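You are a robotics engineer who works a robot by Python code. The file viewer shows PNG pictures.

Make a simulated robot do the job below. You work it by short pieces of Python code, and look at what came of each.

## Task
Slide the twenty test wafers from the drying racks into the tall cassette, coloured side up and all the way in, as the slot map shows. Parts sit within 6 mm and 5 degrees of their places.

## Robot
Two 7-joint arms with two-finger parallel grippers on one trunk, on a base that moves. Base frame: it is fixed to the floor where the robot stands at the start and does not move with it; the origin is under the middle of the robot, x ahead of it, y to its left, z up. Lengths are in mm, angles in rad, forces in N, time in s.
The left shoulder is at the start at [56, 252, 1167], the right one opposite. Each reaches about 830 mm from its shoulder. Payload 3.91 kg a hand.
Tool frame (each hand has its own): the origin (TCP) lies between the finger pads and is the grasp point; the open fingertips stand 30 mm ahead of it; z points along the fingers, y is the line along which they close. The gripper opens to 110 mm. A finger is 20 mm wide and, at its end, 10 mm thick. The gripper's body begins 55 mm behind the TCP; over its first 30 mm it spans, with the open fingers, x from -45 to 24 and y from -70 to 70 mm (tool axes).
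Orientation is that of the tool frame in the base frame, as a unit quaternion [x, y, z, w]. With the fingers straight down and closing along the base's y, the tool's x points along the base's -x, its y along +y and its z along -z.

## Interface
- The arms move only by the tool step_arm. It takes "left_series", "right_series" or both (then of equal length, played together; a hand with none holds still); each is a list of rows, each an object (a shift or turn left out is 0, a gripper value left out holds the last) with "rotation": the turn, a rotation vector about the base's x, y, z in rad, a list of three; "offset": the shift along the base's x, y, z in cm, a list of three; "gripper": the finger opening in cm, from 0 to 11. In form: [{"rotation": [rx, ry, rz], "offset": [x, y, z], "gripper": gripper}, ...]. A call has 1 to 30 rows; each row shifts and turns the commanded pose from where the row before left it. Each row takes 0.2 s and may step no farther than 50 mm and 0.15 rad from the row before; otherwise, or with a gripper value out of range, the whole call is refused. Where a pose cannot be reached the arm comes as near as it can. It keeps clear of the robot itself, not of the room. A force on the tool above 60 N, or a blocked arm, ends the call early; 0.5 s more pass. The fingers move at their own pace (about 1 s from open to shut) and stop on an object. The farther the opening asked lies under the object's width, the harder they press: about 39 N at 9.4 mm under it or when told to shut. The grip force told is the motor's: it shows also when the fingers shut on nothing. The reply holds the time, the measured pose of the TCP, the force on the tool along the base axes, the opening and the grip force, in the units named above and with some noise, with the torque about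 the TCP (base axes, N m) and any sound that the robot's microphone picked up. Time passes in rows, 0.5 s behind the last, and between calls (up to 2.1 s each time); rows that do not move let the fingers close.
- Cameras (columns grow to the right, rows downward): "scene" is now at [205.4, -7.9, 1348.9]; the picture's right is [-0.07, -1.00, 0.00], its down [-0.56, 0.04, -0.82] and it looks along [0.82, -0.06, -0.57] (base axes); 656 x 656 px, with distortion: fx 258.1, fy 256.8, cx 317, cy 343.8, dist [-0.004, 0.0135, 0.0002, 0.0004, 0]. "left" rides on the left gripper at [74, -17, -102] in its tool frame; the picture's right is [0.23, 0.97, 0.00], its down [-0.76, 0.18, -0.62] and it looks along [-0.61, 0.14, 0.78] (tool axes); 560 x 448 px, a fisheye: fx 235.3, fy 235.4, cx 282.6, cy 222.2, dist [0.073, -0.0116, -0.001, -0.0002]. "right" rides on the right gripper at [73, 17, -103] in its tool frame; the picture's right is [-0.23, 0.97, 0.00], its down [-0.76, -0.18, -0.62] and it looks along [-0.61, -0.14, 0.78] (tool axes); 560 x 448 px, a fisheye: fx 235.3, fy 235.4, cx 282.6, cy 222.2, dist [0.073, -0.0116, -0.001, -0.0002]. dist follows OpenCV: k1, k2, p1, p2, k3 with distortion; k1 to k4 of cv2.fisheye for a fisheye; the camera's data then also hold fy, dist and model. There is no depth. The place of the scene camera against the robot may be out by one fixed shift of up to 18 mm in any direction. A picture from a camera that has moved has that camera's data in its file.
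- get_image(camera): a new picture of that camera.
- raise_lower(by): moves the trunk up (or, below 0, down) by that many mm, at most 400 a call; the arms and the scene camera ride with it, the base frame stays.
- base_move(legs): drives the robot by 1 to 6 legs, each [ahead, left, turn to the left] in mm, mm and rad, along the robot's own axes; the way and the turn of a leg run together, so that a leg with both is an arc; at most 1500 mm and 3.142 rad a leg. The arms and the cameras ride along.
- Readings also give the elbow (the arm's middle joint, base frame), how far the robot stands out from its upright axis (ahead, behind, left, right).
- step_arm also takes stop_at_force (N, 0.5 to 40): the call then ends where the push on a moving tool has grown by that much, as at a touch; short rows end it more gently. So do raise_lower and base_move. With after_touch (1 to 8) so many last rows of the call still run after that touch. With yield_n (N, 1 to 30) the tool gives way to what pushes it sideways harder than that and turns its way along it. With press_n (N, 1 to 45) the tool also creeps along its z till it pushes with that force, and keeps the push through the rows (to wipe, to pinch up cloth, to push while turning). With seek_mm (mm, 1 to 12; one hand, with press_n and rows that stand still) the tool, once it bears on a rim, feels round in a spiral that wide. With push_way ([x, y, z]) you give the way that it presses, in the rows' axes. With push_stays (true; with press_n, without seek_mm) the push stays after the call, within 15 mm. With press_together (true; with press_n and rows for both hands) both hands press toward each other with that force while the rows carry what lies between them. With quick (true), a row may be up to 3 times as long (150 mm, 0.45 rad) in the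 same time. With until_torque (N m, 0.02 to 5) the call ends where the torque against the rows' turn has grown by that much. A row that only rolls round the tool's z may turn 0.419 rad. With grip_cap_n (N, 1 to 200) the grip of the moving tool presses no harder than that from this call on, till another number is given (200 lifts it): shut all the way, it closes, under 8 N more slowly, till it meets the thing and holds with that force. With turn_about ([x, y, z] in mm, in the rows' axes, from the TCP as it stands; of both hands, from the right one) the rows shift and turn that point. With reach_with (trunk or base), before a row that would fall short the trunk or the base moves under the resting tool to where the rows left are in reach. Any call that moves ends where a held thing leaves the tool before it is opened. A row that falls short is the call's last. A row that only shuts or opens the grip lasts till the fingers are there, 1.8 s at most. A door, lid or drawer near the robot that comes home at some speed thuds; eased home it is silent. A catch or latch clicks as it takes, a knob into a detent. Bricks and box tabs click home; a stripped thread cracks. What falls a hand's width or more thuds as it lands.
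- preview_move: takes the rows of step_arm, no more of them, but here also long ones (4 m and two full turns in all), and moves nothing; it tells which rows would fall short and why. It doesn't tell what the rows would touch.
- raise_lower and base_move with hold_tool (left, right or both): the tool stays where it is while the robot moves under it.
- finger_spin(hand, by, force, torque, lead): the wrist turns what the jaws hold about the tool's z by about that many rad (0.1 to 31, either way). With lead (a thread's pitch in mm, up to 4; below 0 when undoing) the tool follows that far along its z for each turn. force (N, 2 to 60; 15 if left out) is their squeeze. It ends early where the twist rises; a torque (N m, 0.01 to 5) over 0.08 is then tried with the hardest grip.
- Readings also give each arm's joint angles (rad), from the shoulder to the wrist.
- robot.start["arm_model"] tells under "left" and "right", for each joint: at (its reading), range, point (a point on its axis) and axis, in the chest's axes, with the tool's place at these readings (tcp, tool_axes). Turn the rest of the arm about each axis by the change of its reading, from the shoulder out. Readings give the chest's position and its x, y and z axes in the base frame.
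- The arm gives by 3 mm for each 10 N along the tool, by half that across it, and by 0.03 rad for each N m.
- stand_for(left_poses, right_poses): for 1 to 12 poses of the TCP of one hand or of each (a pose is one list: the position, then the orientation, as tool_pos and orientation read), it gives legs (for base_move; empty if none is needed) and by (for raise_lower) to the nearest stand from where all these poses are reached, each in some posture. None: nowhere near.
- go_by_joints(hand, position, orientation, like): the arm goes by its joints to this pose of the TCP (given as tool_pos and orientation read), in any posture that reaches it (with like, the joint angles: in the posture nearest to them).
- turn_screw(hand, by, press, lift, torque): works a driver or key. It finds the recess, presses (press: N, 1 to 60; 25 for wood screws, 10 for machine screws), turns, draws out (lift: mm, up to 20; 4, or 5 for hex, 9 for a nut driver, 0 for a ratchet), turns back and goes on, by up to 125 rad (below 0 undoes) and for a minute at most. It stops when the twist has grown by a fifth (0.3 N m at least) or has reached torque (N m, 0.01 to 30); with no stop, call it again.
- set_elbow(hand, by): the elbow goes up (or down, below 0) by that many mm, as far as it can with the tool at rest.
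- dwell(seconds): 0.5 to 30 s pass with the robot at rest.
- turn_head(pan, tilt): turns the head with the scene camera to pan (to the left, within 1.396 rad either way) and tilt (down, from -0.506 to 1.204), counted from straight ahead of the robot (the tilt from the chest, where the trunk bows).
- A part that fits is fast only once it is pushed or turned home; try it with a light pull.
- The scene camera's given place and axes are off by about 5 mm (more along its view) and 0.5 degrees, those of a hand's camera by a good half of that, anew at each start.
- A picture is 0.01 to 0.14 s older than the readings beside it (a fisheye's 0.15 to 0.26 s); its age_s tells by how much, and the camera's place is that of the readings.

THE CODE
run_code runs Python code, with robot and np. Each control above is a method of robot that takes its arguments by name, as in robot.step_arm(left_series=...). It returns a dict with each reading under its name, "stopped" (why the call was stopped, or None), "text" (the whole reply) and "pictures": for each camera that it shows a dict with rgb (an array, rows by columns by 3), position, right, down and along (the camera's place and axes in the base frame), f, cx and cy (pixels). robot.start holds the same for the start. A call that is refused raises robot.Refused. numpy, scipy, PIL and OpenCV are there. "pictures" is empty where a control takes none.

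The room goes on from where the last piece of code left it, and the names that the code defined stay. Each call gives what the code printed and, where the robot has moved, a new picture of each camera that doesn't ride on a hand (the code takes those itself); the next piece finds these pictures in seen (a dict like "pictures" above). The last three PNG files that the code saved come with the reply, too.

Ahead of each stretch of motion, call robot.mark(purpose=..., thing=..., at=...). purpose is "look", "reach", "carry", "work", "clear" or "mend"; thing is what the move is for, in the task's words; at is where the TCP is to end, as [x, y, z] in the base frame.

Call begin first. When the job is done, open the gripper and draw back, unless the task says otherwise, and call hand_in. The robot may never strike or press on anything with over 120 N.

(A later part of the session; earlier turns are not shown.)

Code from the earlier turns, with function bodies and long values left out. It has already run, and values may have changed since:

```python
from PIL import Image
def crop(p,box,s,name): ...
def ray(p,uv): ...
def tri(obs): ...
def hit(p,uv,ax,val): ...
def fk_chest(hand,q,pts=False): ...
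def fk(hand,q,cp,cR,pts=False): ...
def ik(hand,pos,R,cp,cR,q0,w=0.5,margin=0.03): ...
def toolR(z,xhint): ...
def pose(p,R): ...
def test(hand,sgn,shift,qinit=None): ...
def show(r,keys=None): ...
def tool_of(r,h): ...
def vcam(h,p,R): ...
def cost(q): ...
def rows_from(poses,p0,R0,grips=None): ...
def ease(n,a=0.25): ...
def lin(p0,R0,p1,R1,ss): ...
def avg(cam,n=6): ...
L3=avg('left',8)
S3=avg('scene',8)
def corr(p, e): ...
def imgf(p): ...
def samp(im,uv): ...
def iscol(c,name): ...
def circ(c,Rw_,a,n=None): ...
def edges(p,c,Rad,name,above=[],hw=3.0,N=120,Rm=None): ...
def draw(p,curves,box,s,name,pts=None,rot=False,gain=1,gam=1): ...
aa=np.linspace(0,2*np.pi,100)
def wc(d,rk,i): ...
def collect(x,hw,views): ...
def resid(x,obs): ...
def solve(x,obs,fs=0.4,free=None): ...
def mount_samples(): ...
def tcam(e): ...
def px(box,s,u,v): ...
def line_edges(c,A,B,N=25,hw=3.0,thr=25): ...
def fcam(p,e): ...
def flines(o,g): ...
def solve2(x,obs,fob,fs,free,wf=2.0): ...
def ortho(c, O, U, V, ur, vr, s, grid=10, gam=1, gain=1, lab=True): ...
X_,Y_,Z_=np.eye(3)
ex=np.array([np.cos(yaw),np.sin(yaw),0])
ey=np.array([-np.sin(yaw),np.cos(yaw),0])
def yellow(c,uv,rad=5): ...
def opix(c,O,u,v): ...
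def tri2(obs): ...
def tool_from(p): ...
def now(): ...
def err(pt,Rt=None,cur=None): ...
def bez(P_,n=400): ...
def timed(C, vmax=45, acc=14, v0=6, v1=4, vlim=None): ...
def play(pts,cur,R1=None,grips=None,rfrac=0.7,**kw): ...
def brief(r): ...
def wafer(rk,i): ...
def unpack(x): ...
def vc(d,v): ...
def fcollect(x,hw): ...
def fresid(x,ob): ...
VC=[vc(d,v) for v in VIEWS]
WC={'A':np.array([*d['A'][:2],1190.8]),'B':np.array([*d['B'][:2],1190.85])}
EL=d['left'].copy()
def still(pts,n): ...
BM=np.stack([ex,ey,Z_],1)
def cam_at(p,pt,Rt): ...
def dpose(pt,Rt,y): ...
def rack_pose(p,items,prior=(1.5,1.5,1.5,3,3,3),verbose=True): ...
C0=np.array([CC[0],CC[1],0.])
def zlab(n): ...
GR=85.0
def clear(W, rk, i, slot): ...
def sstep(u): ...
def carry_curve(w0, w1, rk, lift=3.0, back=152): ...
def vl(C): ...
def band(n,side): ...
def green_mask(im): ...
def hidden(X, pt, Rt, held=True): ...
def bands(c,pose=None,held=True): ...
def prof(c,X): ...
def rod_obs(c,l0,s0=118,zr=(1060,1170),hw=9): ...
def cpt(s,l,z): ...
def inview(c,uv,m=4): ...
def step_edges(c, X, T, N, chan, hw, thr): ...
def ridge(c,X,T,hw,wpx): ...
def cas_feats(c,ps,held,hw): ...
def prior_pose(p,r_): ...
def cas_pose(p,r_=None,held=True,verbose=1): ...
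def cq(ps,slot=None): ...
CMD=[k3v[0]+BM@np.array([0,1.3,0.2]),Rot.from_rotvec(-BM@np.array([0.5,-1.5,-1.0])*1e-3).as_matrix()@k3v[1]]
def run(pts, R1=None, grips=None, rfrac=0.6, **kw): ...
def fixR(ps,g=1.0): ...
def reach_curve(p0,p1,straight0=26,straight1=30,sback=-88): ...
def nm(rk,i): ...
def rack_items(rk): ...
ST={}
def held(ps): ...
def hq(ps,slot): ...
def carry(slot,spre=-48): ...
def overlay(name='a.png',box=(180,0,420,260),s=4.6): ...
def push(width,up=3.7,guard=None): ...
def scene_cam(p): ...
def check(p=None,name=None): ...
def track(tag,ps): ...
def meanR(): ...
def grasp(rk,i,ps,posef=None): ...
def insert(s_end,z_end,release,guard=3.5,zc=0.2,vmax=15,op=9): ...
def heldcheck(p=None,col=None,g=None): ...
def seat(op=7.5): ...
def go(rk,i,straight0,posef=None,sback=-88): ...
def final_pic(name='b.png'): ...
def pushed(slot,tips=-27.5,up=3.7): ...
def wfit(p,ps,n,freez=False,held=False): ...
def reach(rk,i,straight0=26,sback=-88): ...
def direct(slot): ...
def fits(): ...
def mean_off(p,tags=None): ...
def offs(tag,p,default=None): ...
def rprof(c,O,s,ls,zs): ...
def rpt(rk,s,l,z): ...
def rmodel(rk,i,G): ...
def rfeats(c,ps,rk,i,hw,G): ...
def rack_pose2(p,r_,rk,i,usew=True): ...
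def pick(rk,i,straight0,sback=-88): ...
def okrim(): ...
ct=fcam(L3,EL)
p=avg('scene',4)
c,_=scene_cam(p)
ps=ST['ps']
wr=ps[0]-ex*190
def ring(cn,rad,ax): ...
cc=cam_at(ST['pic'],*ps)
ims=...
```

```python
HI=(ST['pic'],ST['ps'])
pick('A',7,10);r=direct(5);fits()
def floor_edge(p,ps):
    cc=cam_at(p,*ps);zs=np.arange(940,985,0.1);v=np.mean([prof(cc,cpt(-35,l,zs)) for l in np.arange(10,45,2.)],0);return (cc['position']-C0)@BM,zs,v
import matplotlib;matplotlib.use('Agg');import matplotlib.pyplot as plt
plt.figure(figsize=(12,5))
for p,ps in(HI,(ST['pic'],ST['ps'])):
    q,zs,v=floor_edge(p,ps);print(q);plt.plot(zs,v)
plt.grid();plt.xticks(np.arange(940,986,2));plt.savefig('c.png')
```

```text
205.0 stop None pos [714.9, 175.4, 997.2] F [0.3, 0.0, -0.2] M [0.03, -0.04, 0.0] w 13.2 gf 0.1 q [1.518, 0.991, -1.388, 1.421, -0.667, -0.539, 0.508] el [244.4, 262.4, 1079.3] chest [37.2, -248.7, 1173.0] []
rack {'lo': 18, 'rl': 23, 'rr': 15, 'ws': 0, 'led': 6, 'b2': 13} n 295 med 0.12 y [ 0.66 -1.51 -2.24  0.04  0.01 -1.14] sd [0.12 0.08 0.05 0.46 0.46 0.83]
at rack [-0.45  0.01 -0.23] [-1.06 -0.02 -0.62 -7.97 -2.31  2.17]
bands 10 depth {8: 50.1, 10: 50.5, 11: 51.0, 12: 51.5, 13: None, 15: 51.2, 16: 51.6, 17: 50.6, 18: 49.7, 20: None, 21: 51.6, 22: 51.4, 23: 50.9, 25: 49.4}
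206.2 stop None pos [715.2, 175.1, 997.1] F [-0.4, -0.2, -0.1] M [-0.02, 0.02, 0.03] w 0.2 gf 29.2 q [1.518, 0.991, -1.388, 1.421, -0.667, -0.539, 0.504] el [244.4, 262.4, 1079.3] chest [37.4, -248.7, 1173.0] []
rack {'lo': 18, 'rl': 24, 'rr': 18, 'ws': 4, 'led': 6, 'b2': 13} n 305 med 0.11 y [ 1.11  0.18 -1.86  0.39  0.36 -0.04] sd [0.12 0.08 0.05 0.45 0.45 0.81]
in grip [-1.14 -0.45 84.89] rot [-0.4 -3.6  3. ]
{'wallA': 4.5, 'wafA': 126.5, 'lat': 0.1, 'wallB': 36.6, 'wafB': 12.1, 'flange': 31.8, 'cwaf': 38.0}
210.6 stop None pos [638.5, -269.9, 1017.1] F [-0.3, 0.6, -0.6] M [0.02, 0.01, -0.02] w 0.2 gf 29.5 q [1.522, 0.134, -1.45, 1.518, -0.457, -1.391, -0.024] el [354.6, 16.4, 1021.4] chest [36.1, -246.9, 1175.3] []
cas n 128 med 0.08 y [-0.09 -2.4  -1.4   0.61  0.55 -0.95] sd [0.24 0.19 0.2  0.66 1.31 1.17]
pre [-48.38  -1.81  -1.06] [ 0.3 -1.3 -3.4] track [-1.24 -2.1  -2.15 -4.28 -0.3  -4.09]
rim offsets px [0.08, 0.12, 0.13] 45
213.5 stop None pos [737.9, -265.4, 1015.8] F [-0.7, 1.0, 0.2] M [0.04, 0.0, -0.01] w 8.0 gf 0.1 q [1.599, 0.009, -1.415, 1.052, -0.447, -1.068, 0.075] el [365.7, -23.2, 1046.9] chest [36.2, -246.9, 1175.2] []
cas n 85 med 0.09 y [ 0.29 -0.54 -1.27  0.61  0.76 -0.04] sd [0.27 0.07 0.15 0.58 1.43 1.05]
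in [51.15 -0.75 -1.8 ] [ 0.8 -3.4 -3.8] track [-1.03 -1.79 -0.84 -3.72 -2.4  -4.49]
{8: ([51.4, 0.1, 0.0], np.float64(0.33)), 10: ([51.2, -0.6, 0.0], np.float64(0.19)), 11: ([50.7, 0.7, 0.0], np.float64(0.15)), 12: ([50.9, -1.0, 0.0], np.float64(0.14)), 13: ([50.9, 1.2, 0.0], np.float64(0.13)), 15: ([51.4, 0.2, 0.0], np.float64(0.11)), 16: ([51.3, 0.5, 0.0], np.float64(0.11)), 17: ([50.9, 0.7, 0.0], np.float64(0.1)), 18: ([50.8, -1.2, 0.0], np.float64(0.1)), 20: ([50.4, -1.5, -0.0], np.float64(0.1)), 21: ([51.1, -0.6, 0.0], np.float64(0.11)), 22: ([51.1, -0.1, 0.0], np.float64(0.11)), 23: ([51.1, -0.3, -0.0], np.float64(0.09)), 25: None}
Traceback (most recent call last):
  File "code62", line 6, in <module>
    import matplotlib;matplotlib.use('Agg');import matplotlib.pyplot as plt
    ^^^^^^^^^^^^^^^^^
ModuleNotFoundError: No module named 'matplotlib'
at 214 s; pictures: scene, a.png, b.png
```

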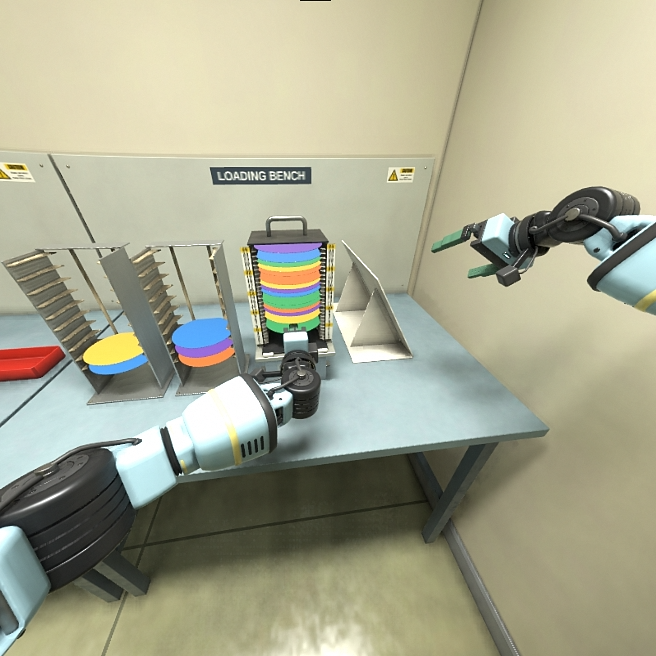

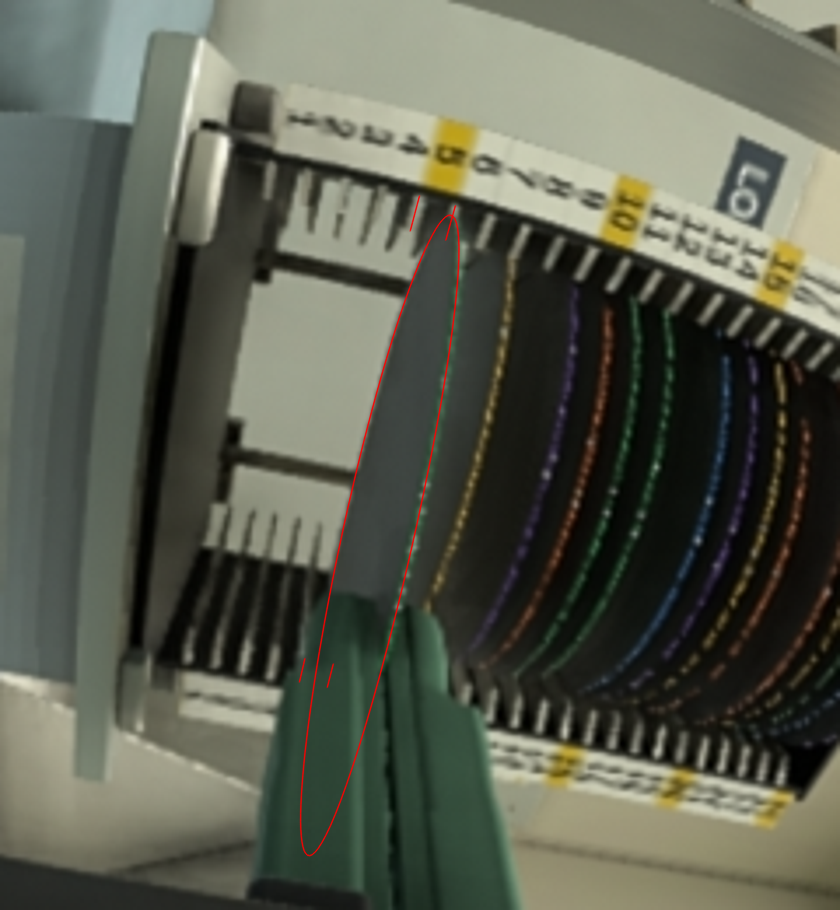

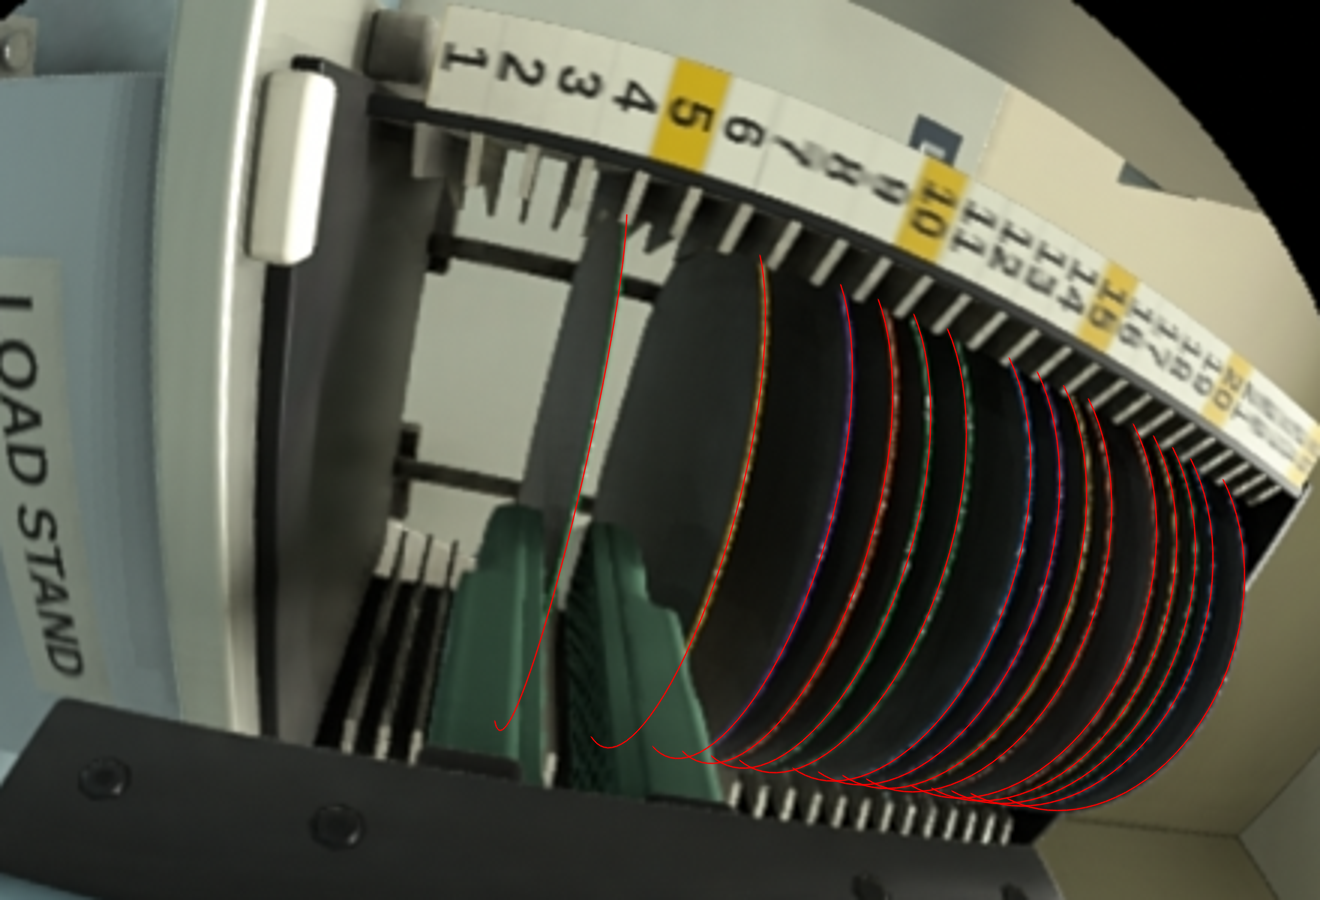

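```python
LO=(ST['pic'],ST['ps'])
ims=[]
for p,ps in(HI,LO):
    q,zs,v=floor_edge(p,ps);g=np.gradient(v,0.1)
    pk=[(round(zs[i],1),round(g[i])) for i in range(2,len(zs)-2) if abs(g[i])>8 and abs(g[i])>=abs(g[max(0,i-6):i+7]).max()]
    print(q,[(float(a),int(b)) for a,b in pk]);ims.append(ortho(cam_at(p,*ps),C0+ex*(-35),-ey,Z_,(-100,60),(940,985),8,5))
Image.fromarray(np.vstack(ims)).save('c.png')
```

```text
[-154.545   71.015 1071.597] [(942.1, 19), (953.3, 57), (954.9, -55), (963.3, -10), (965.6, -73), (969.3, 31), (970.5, -14)]
[-132.064   72.424  995.127] [(943.0, -9), (944.6, 33), (945.8, 17), (955.7, 86), (956.9, -80), (959.7, -14), (961.5, -124), (965.2, 44), (970.6, -13), (983.1, 36), (984.7, -16)]
at 214 s; pictures: c.png
```

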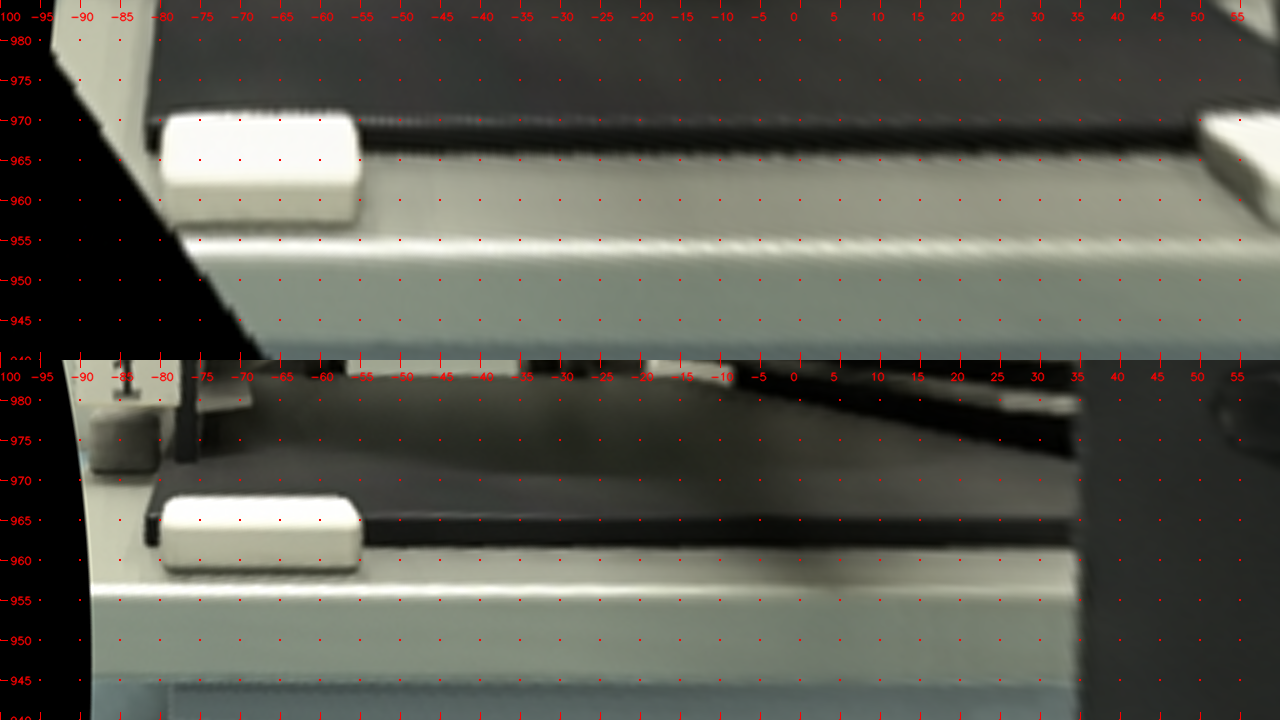

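```python
pick('B',7,26);r=pushed(7);fits()
```

```text
216.4 stop None pos [724.4, -35.0, 996.2] F [-0.1, 0.1, -0.2] M [0.03, 0.03, -0.02] w 13.0 gf 0.1 q [1.527, 0.62, -1.396, 1.497, -0.459, -0.918, 0.155] el [317.7, 174.4, 1042.5] chest [36.9, -248.5, 1174.6] []
rack {'lo': 18, 'rl': 22, 'rr': 14, 'ws': 1, 'led': 6, 'b2': 13} n 194 med 0.08 y [ 0.13  0.01 -1.06  0.52  1.39 -0.83] sd [0.14 0.08 0.07 0.56 0.62 0.81]
at rack [-0.37  1.81 -0.21] [-1.4   1.33 -0.85 -3.41  0.37 -0.46]
bands 10 depth {5: 50.5, 8: 50.5, 10: 50.5, 11: 50.7, 12: 51.2, 13: None, 15: 51.2, 16: 51.5, 17: 50.4, 18: 49.6, 20: None, 21: 52.0, 22: 51.2, 23: 51.1, 25: 49.4}
217.8 stop None pos [723.8, -36.2, 996.8] F [-0.6, 0.3, 0.2] M [0.0, 0.02, 0.01] w 0.3 gf 29.3 q [1.527, 0.618, -1.395, 1.497, -0.457, -0.92, 0.154] el [317.7, 166.2, 1043.0] chest [37.0, -248.4, 1174.6] []
rack {'lo': 18, 'rl': 22, 'rr': 20, 'ws': 5, 'led': 6, 'b2': 13} n 204 med 0.08 y [ 0.39 -0.29 -1.17  0.33  2.03 -0.62] sd [0.14 0.08 0.07 0.57 0.62 0.78]
in grip [-0.41 -0.41 85.19] rot [ 1.6  0.5 -0.3]
{'wallA': 55.0, 'wafA': 60.5, 'wallB': 4.7, 'wafB': 29.6, 'lat': 0.1, 'flange': 29.4, 'cwaf': 13.5}
221.3 stop None pos [635.3, -269.9, 1038.2] F [0.3, 0.1, 0.1] M [0.02, 0.04, 0.02] w 0.3 gf 29.5 q [1.534, 0.138, -1.41, 1.564, -0.436, -1.415, -0.084] el [358.4, 21.7, 1024.1] chest [36.9, -248.4, 1174.8] []
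cas n 147 med 0.11 y [-0.24 -1.43 -1.08  1.52  0.35 -0.17] sd [0.2  0.18 0.2  0.61 1.26 1.1 ]
pre [-51.62  -0.37   1.94] [ 1.  -1.1 -0.6] track [-4.51 -0.99  0.81 -4.05 -0.41 -0.67]
rim offsets px [-0.18, -0.01, -0.02] 45
224.0 stop None pos [714.9, -266.5, 1034.9] F [0.4, -0.1, 0.1] M [0.01, 0.03, 0.0] w 10.1 gf 0.2 q [1.595, 0.056, -1.386, 1.213, -0.419, -1.162, -0.009] el [367.1, -11.1, 1045.9] chest [37.0, -248.4, 1174.5] []
cas n 116 med 0.1 y [-0.17 -0.76 -1.45  0.69  0.81 -0.04] sd [0.16 0.08 0.12 0.55 1.08 0.97]
in [28.58 -0.05 -2.02] [ 1.8 -0.4 -1.1] track [-1.2  -0.78 -0.19 -3.23  0.27 -1.18]
226.3 stop None pos [716.2, -267.5, 1042.3] F [0.3, 0.0, -0.2] M [-0.02, -0.04, 0.03] w 10.1 gf 0.0 q [1.607, 0.052, -1.386, 1.21, -0.405, -1.164, -0.014] el [371.2, -7.7, 1051.3] chest [36.8, -248.4, 1175.0] []
cas n 127 med 0.1 y [ 0.15 -1.09 -2.17  1.08  0.97 -0.38] sd [0.14 0.08 0.1  0.52 1.05 0.93]
pushed: tip s -25.25 l -0.71 z over wafer 8.28 track [-1.89 -1.46 -0.84 -3.61 -0.11  0.25]
{10: ([51.1, -0.6, -0.0], np.float64(0.51)), 11: ([50.6, 0.7, 0.0], np.float64(0.37)), 12: ([50.7, -1.2, 0.0], np.float64(0.28)), 13: ([50.9, 1.3, 0.0], np.float64(0.21)), 15: ([51.4, 0.3, 0.0], np.float64(0.16)), 16: ([51.2, 0.6, 0.0], np.float64(0.15)), 17: ([51.0, 0.8, 0.0], np.float64(0.13)), 18: ([50.9, -1.1, 0.0], np.float64(0.13)), 20: ([50.5, -1.3, -0.0], np.float64(0.12)), 21: ([51.2, -0.5, 0.0], np.float64(0.12)), 22: ([51.3, -0.1, 0.0], np.float64(0.12)), 23: ([51.2, -0.1, 0.0], np.float64(0.11)), 25: ([50.4, -0.3, 0.0], np.float64(0.88))}
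at 226 s; pictures: scene, a.png, b.png
```

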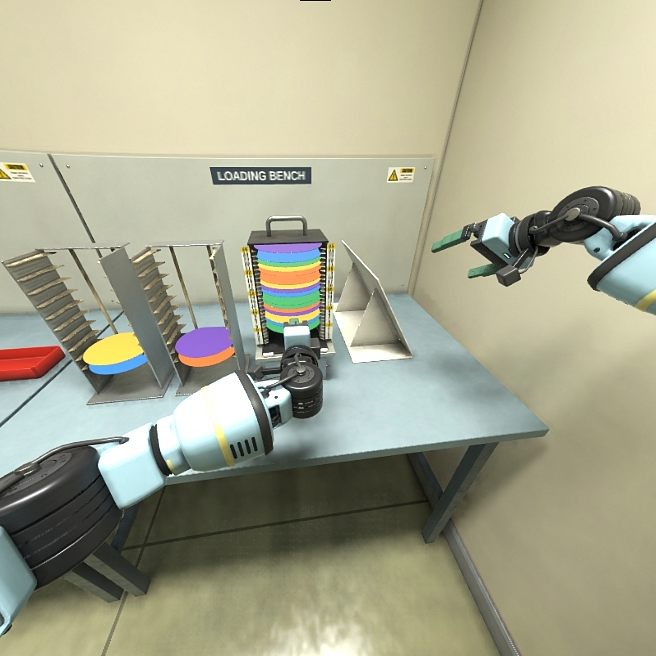

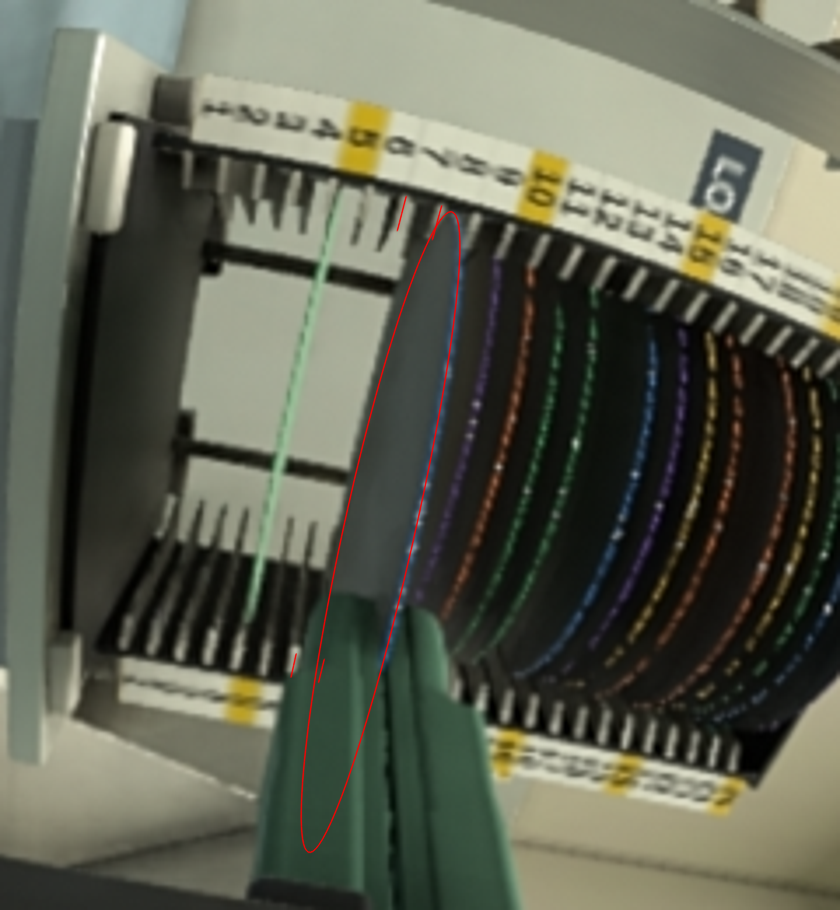

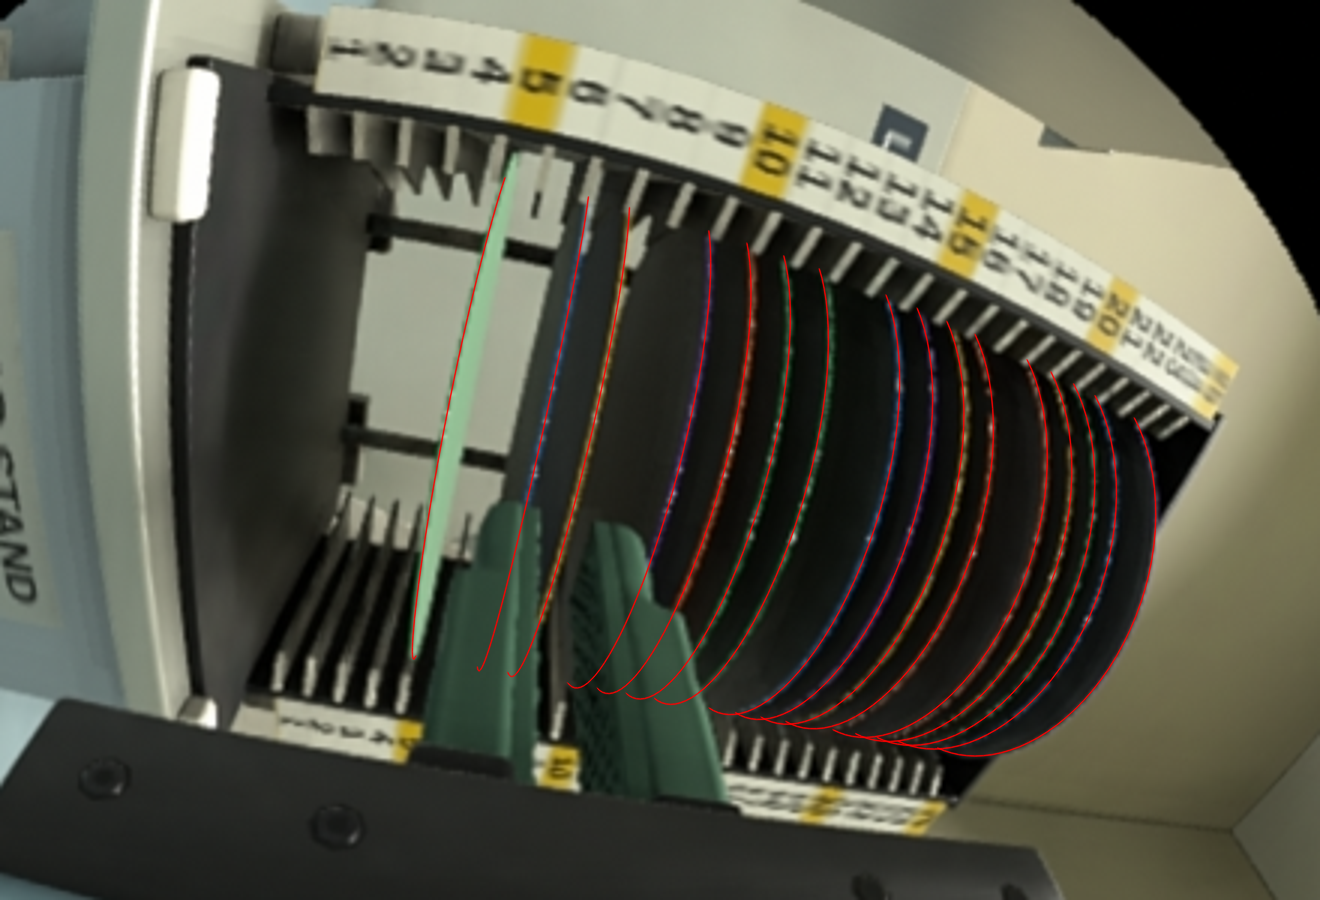

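```python
_cc=carry_curve
def carry_curve(w0,w1,rk,lift=3.0,back=152):
    C=_cc(w0,w1,rk,lift,back)
    if w0[2]<975:
        s=np.r_[0,np.cumsum(np.linalg.norm(np.diff(C[:,:2],axis=0),axis=1))];q=(C-C0)@BM
        dr=np.linalg.norm((C-WC[rk])[:,:2],axis=1);dc=np.linalg.norm((C-(C0+ex*51))[:,:2],axis=1)
        sa=s[np.argmax(dr>100)];sb=s[np.argmax(dc<175)]
        if rk=='A': sb=s[np.argmax(q[:,1]<170)]
        elif w1[2]<1010: sb=s[np.argmax(q[:,1]<140)]
        else: sb=s[np.argmax(q[:,1]<85)]
        C[:,2]=w0[2]+lift*sstep(s/10)+(w1[2]-w0[2]-lift)*sstep((s-sa)/(sb-sa))
    return C
def clear(W,rk,i,slot):
    out={}
    def boxd(c,s0,s1,l0,l1):
        q=(W-c)@BM;ds=np.maximum(np.maximum(s0-q[:,0],q[:,0]-s1),0);dl=np.maximum(np.maximum(l0-q[:,1],q[:,1]-l1),0);return np.hypot(ds,dl)-75
    for k in'AB':
        q=(W-WC[k])@BM;m=q[:,0]<(-70 if k==rk else 1e9)
        out['wall'+k]=min(boxd(WC[k],-48,70,76.5,80.5)[m].min(),boxd(WC[k],-48,70,-80.5,-76.5)[m].min())
        if k==rk:
            m=W[:,2]-wafer(rk,i)[2]>12
            if m.any(): out['ledge']=min(boxd(WC[k],-48,70,66,80)[m].min(),boxd(WC[k],-48,70,-80,-66)[m].min())
        else: out['waf'+k]=(np.hypot(q[:,0],q[:,1])-150).min()
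    q=(W-C0)@BM
    out['flange']=min(boxd(C0,-1,120,66,99).min(),boxd(C0,-1,120,-99,-66).min())
    m=abs(W[:,2]-zlab(slot))>1.5
    if m.any(): out['cwaf']=(np.hypot(q[m,0]-51,q[m,1])-150).min()
    m=W[:,2]<974
    if m.any(): out['stand']=boxd(C0,-41,120,-100,100)[m].min()
    return {k:round(float(v),1) for k,v in out.items()}
for rk,i,slot in(('A',8,1),('B',8,3),('A',9,2),('B',9,6)):
    C=carry_curve(wafer(rk,i),cpt(-85,0,zlab(slot)+0.3),rk,lift=4,back=154 if rk=='B' else 162);print(rk,i,slot,clear(C,rk,i,slot))
    W=np.vstack([cpt(-10,0,1030)+ex*0,wafer(rk,i)-ex*50,C[::40],cpt(51,0,zlab(slot))])-ex*GR
    print(robot.preview_move(left_series=rows_from([(p,CMD[1]) for p in W],*CMD))['text'])
```

```text
A 8 1 {'wallA': 4.5, 'wallB': 36.6, 'wafB': 12.1, 'flange': 31.8, 'cwaf': 158.5, 'stand': 168.5}
every row is in reach
B 8 3 {'wallA': 55.0, 'wafA': 60.5, 'wallB': 4.7, 'ledge': 19.6, 'flange': 29.4, 'cwaf': 70.8, 'stand': 45.7}
every row is in reach
A 9 2 {'wallA': 4.5, 'ledge': 26.9, 'wallB': 36.6, 'wafB': 12.1, 'flange': 31.8, 'cwaf': 112.0, 'stand': 118.0}
every row is in reach
B 9 6 {'wallA': 55.0, 'wafA': 60.5, 'wallB': 4.7, 'ledge': 17.5, 'flange': 29.4, 'cwaf': 36.4, 'stand': 24.0}
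every row is in reach
at 226 s; pictures: scene
```

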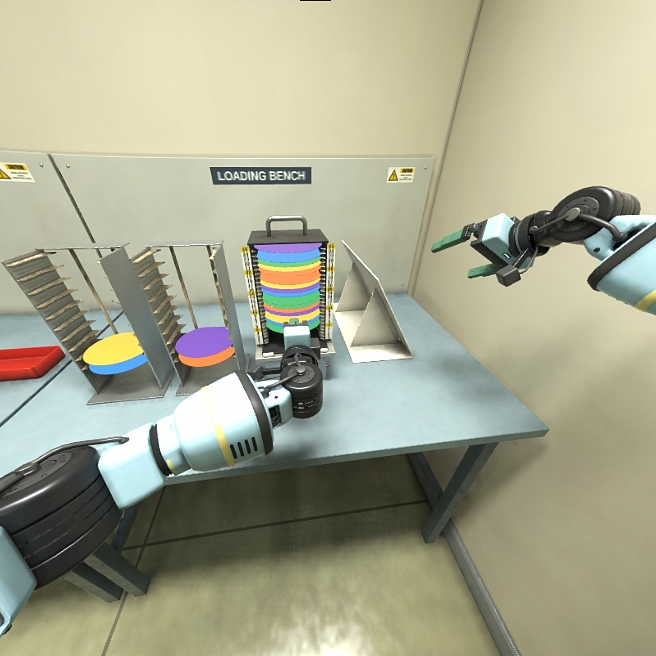

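```python
pick('A',8,10)
draw(cam_at(ST['pic'],*ST['ps']),[circ(wafer('A',j),75,aa) for j in(8,9)],(0,0,560,300),2.2,'b.png')
carry(1);overlay('a.png',box=(130,0,520,290),s=3.3);okrim()
_=cas_pose(ST['pic'],None,verbose=2)
```

```text
230.2 stop None pos [715.3, 173.0, 968.5] F [0.6, -1.7, -0.2] M [-0.02, -0.01, 0.02] w 13.0 gf 0.1 q [1.422, 0.951, -1.314, 1.37, -0.773, -0.524, 0.559] el [246.5, 255.5, 1058.8] chest [37.0, -248.4, 1174.2] []
rack {'lo': 18, 'rl': 23, 'rr': 21, 'ws': 1, 'led': 6, 'b2': 13} n 82 med 0.1 y [ 0.27 -0.55 -2.11  2.39  0.23 -0.67] sd [0.36 0.1  0.26 1.04 1.34 1.09]
at rack [-0.85 -1.89 -0.94] [-1.62 -1.81 -1.43 -1.17  0.44 -2.54]
bands 10 depth {5: 50.6, 7: 49.2, 8: 51.1, 10: 50.4, 11: 50.8, 12: 51.3, 13: None, 15: 51.2, 16: 51.5, 17: 50.4, 18: 49.5, 20: None, 21: 51.7, 22: 51.0, 23: 51.0, 25: 49.5}
231.7 stop None pos [715.2, 172.2, 968.8] F [-0.2, 0.1, -0.2] M [-0.02, 0.0, 0.01] w 0.3 gf 8.4 q [1.421, 0.953, -1.312, 1.367, -0.777, -0.522, 0.56] el [246.5, 255.5, 1058.8] chest [37.1, -248.4, 1174.2] []
rack {'lo': 18, 'rl': 23, 'rr': 22, 'ws': 5, 'led': 6, 'b2': 13} n 101 med 0.09 y [ 0.95  0.84 -1.67  2.11  1.16 -0.27] sd [0.32 0.09 0.08 0.97 1.01 1.07]
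in grip [ 1.   -0.25 85.28] rot [ 3.6 -0.1 -2.3]
{'wallA': 4.5, 'wallB': 36.6, 'wafB': 12.1, 'flange': 31.8, 'cwaf': 158.5, 'stand': 168.5}
236.1 stop None pos [637.9, -270.4, 979.8] F [-0.8, 0.1, -1.3] M [0.02, 0.02, 0.04] w 0.3 gf 8.4 q [1.417, 0.117, -1.407, 1.463, -0.565, -1.335, -0.019] el [340.3, 12.7, 990.0] chest [36.9, -248.4, 1174.6] []
cas n 124 med 0.1 y [ 0.57 -0.66 -0.76  0.26  0.25 -0.15] sd [0.29 0.22 0.2  0.71 1.38 1.32]
pre [-47.97   0.76   1.54] [ 1.2 -0.4 -2.6] track [-1.15  0.21  0.5  -3.23 -0.47 -2.88]
rim offsets px [-0.75, -0.46, -0.16] 45
cas n 125 med 0.11 y [ 0.41 -0.91 -1.61  0.73  0.33 -0.27] sd [0.29 0.22 0.2  0.71 1.38 1.32]
   {'in1': (47, -0.01), 'out1': (11, 0.03), 'b1+1': (8, -0.1), 'b1-1': (10, -0.12), 'rod1': (1, -0.12), 'in-1': (32, 0.04), 'out-1': (8, 0.33), 'b-1-1': (7, 0.05), 'rod-1': (1, 0.12)}
at 236 s; pictures: scene, b.png, a.png
```

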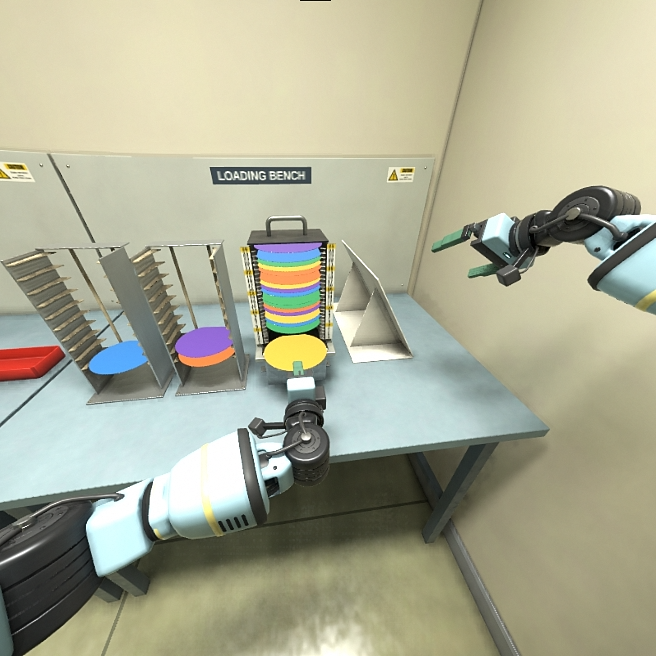

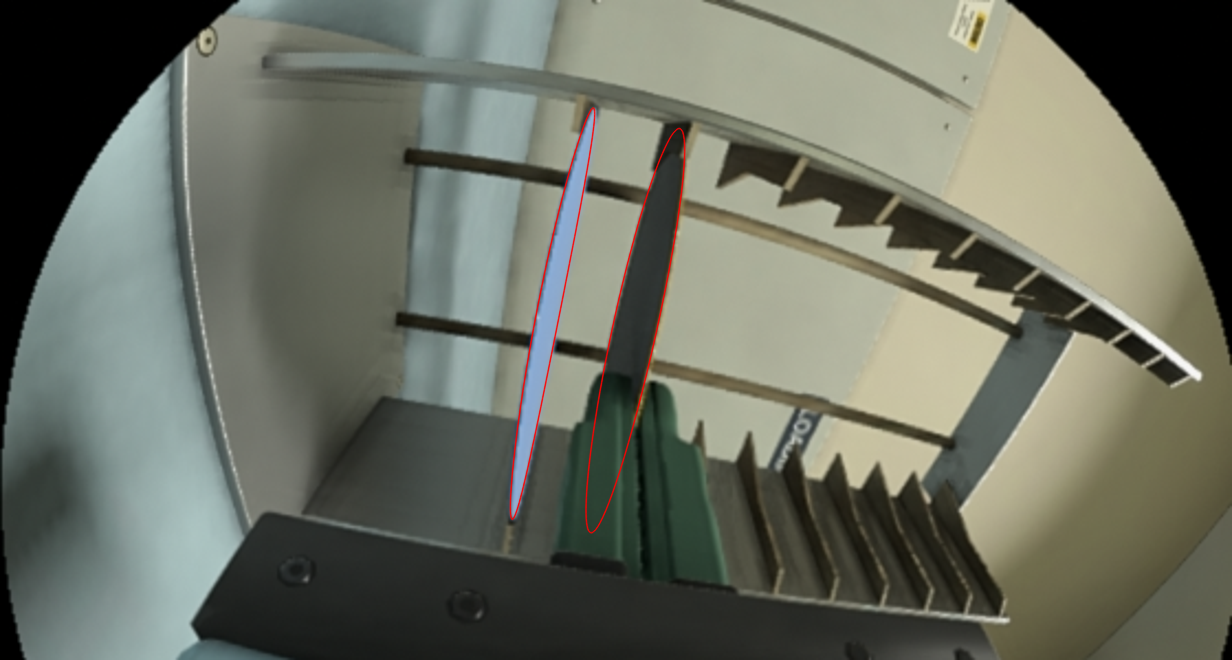

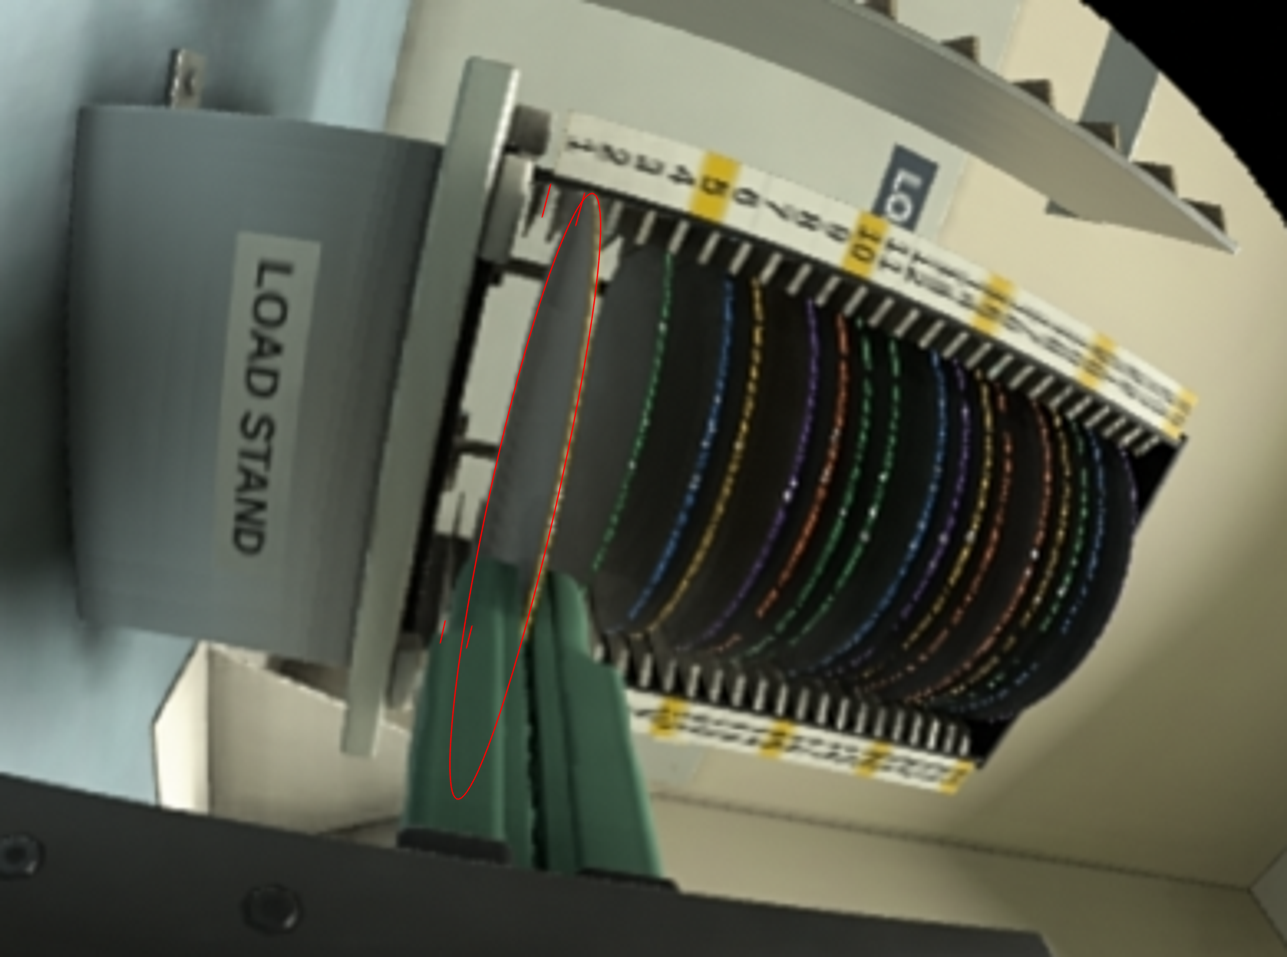

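```python
r=insert(-36.5-30+ST['g'][2],-1.6,True,guard=None,zc=0.8,op=9)
q=hq(ST['ps'],1);c=cam_at(ST['pic'],*ST['ps'])
draw(c,[circ(cpt(q[0],0,zlab(1)-3.4),75,aa)],(220,20,400,280),4.5,'a.png');crop(ST['pic'],(220,20,400,280),4.5,'b.png')
```

```text
238.6 stop None pos [706.2, -268.3, 977.4] F [-0.5, 0.1, -0.4] M [-0.03, -0.02, 0.02] w 7.9 gf 0.0 q [1.473, 0.028, -1.367, 1.147, -0.565, -1.122, 0.058] el [348.9, -19.7, 1008.9] chest [37.0, -248.4, 1174.6] []
cas n 107 med 0.08 y [ 0.38 -0.83 -1.58  0.39  0.65 -0.05] sd [0.25 0.12 0.15 0.69 1.31 1.2 ]
in [20.03 -0.53 -2.02] [ 2.5 -0.4 -2.9] track [ 0.08 -0.9  -0.67 -1.89 -0.44 -3.21]
at 239 s; pictures: scene, a.png, b.png
```

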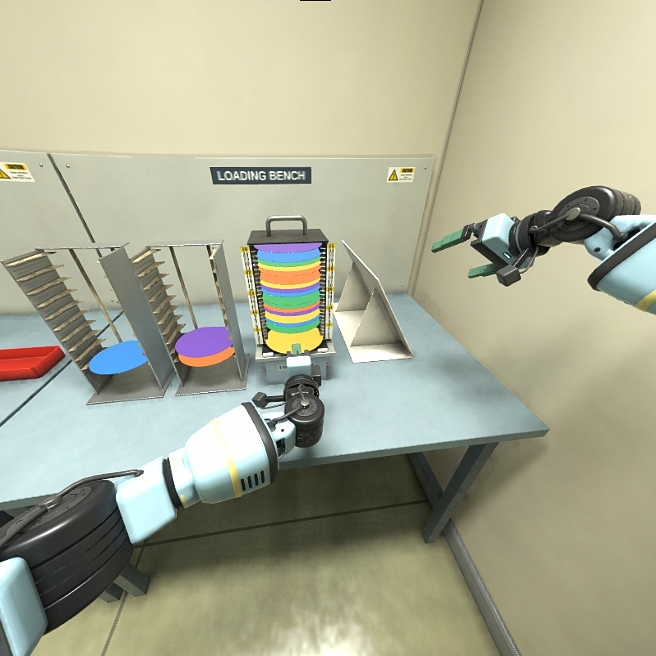

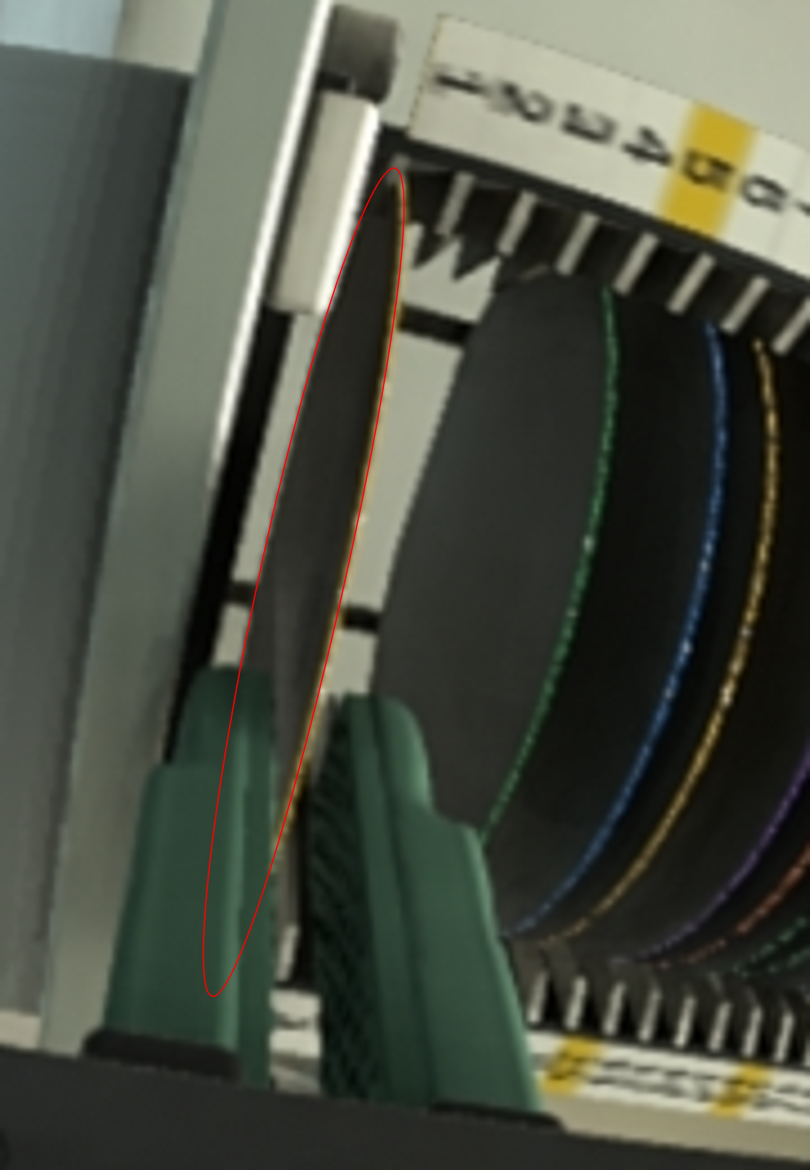

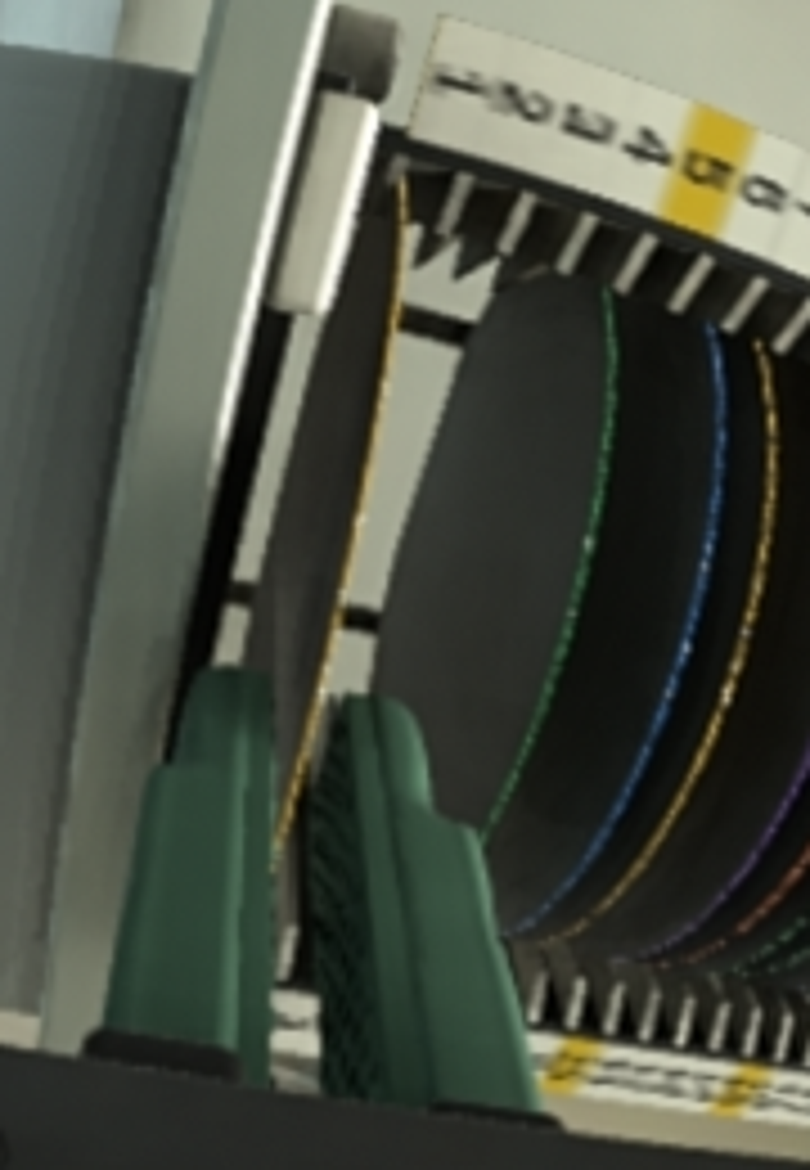

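```python
TIP=-54.3
r=push(r['left_gripper_width']);final_pic('c.png')
assert abs(r['left_force'][0])<7
pick('B',8,14,sback=-92);r=direct(3);fits()
```

```text
241.1 stop None pos [716.6, -267.5, 984.1] F [0.1, -0.9, -0.2] M [0.0, 0.03, 0.0] w 7.9 gf 0.1 q [1.494, 0.016, -1.363, 1.103, -0.553, -1.093, 0.061] el [354.0, -23.2, 1016.8] chest [36.9, -248.4, 1174.7] []
cas n 103 med 0.1 y [ 0.05 -0.44 -1.59  1.32  0.27  0.31] sd [0.24 0.11 0.14 0.69 1.31 1.13]
pushed: tip s -24.63 l -0.1 z over wafer 7.45 track [-0.72 -0.93 -0.85 -2.11 -0.2  -2.  ]
244.0 stop None pos [722.6, -37.7, 967.5] F [0.5, 0.7, 0.1] M [-0.02, 0.0, -0.02] w 13.2 gf 0.1 q [1.431, 0.586, -1.321, 1.452, -0.546, -0.883, 0.157] el [311.7, 163.0, 1017.2] chest [37.0, -248.4, 1174.3] []
rack {'lo': 18, 'rl': 23, 'rr': 22, 'ws': 1, 'led': 6, 'b2': 13} n 191 med 0.11 y [ 1.02  0.2  -0.99  0.39  1.42  0.17] sd [0.23 0.09 0.06 0.59 0.61 0.88]
at rack [-1.32 -1.52  0.06] [-2.45 -1.86 -0.61 -0.16  1.08 -3.76]
bands 10 depth {1: 50.5, 5: 51.6, 7: 49.2, 8: 51.1, 10: 50.5, 11: 50.8, 12: 51.2, 13: None, 15: 51.2, 16: 51.4, 17: 50.4, 18: 49.5, 20: None, 21: 51.8, 22: 51.1, 23: 51.0, 25: 49.5}
245.4 stop None pos [725.1, -37.6, 968.1] F [0.6, -0.4, 0.7] M [0.02, 0.04, -0.05] w 0.0 gf 26.0 q [1.433, 0.588, -1.319, 1.452, -0.543, -0.881, 0.155] el [311.6, 164.1, 1017.4] chest [37.1, -248.4, 1174.3] []
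rack {'lo': 18, 'rl': 23, 'rr': 22, 'ws': 5, 'led': 6, 'b2': 13} n 195 med 0.1 y [-0.49 -0.23 -0.75  0.64 -0.14 -0.87] sd [0.23 0.09 0.06 0.59 0.61 0.9 ]
in grip [ 1.05 -0.48 85.67] rot [ 2.6  1.8 -3.2]
{'wallA': 55.0, 'wafA': 60.5, 'wallB': 4.7, 'ledge': 19.6, 'flange': 29.4, 'cwaf': 70.8, 'stand': 45.7}
248.9 stop None pos [639.0, -274.8, 997.6] F [0.0, -0.3, 0.0] M [0.0, 0.03, 0.03] w 0.0 gf 26.3 q [1.424, 0.108, -1.372, 1.478, -0.552, -1.339, -0.066] el [343.5, 11.9, 994.5] chest [36.9, -248.4, 1175.0] []
cas n 120 med 0.11 y [-0.48 -0.24 -1.8   1.07  0.32  0.05] sd [0.28 0.21 0.21 0.7  1.38 1.29]
pre [-47.53  -2.67  -0.99] [ 2.3  2.3 -2.5] track [-0.65 -3.22 -1.74 -0.41  2.33 -4.09]
rim offsets px [0.01, 0.04, -0.28] 45
251.8 stop None pos [736.0, -266.8, 995.3] F [-0.5, 0.2, -0.4] M [0.01, -0.03, -0.01] w 8.1 gf 0.1 q [1.525, -0.017, -1.333, 1.011, -0.545, -1.028, 0.058] el [358.3, -32.9, 1026.3] chest [36.9, -248.4, 1174.9] []
cas n 63 med 0.09 y [ 0.71 -1.15 -1.65  1.    0.54  0.08] sd [0.48 0.09 0.38 0.69 1.43 1.32]
in [51.35 -0.23 -3.04] [ 2.9  1.  -3.6] track [-0.82 -1.66 -1.84  0.22  1.01 -5.18]
{5: ([50.8, 0.1, 0.0], np.float64(0.43)), 7: ([50.8, -0.1, 0.0], np.float64(0.23)), 8: ([51.0, 0.2, 0.0], np.float64(0.18)), 10: ([51.0, -0.4, 0.0], np.float64(0.14)), 11: ([50.6, 0.9, 0.0], np.float64(0.12)), 12: ([50.8, -1.0, 0.0], np.float64(0.13)), 13: ([50.8, 1.2, 0.0], np.float64(0.12)), 15: ([51.4, 0.3, 0.0], np.float64(0.1)), 16: ([51.2, 0.5, 0.0], np.float64(0.11)), 17: ([50.9, 0.8, 0.0], np.float64(0.1)), 18: ([50.9, -1.1, 0.0], np.float64(0.09)), 20: ([50.5, -1.5, -0.0], np.float64(0.1)), 21: ([51.3, -0.4, 0.0], np.float64(0.11)), 22: ([51.2, -0.1, 0.0], np.float64(0.12)), 23: ([51.2, -0.3, 0.0], np.float64(0.1)), 25: None}
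at 252 s; pictures: scene, c.png, a.png, b.png
```

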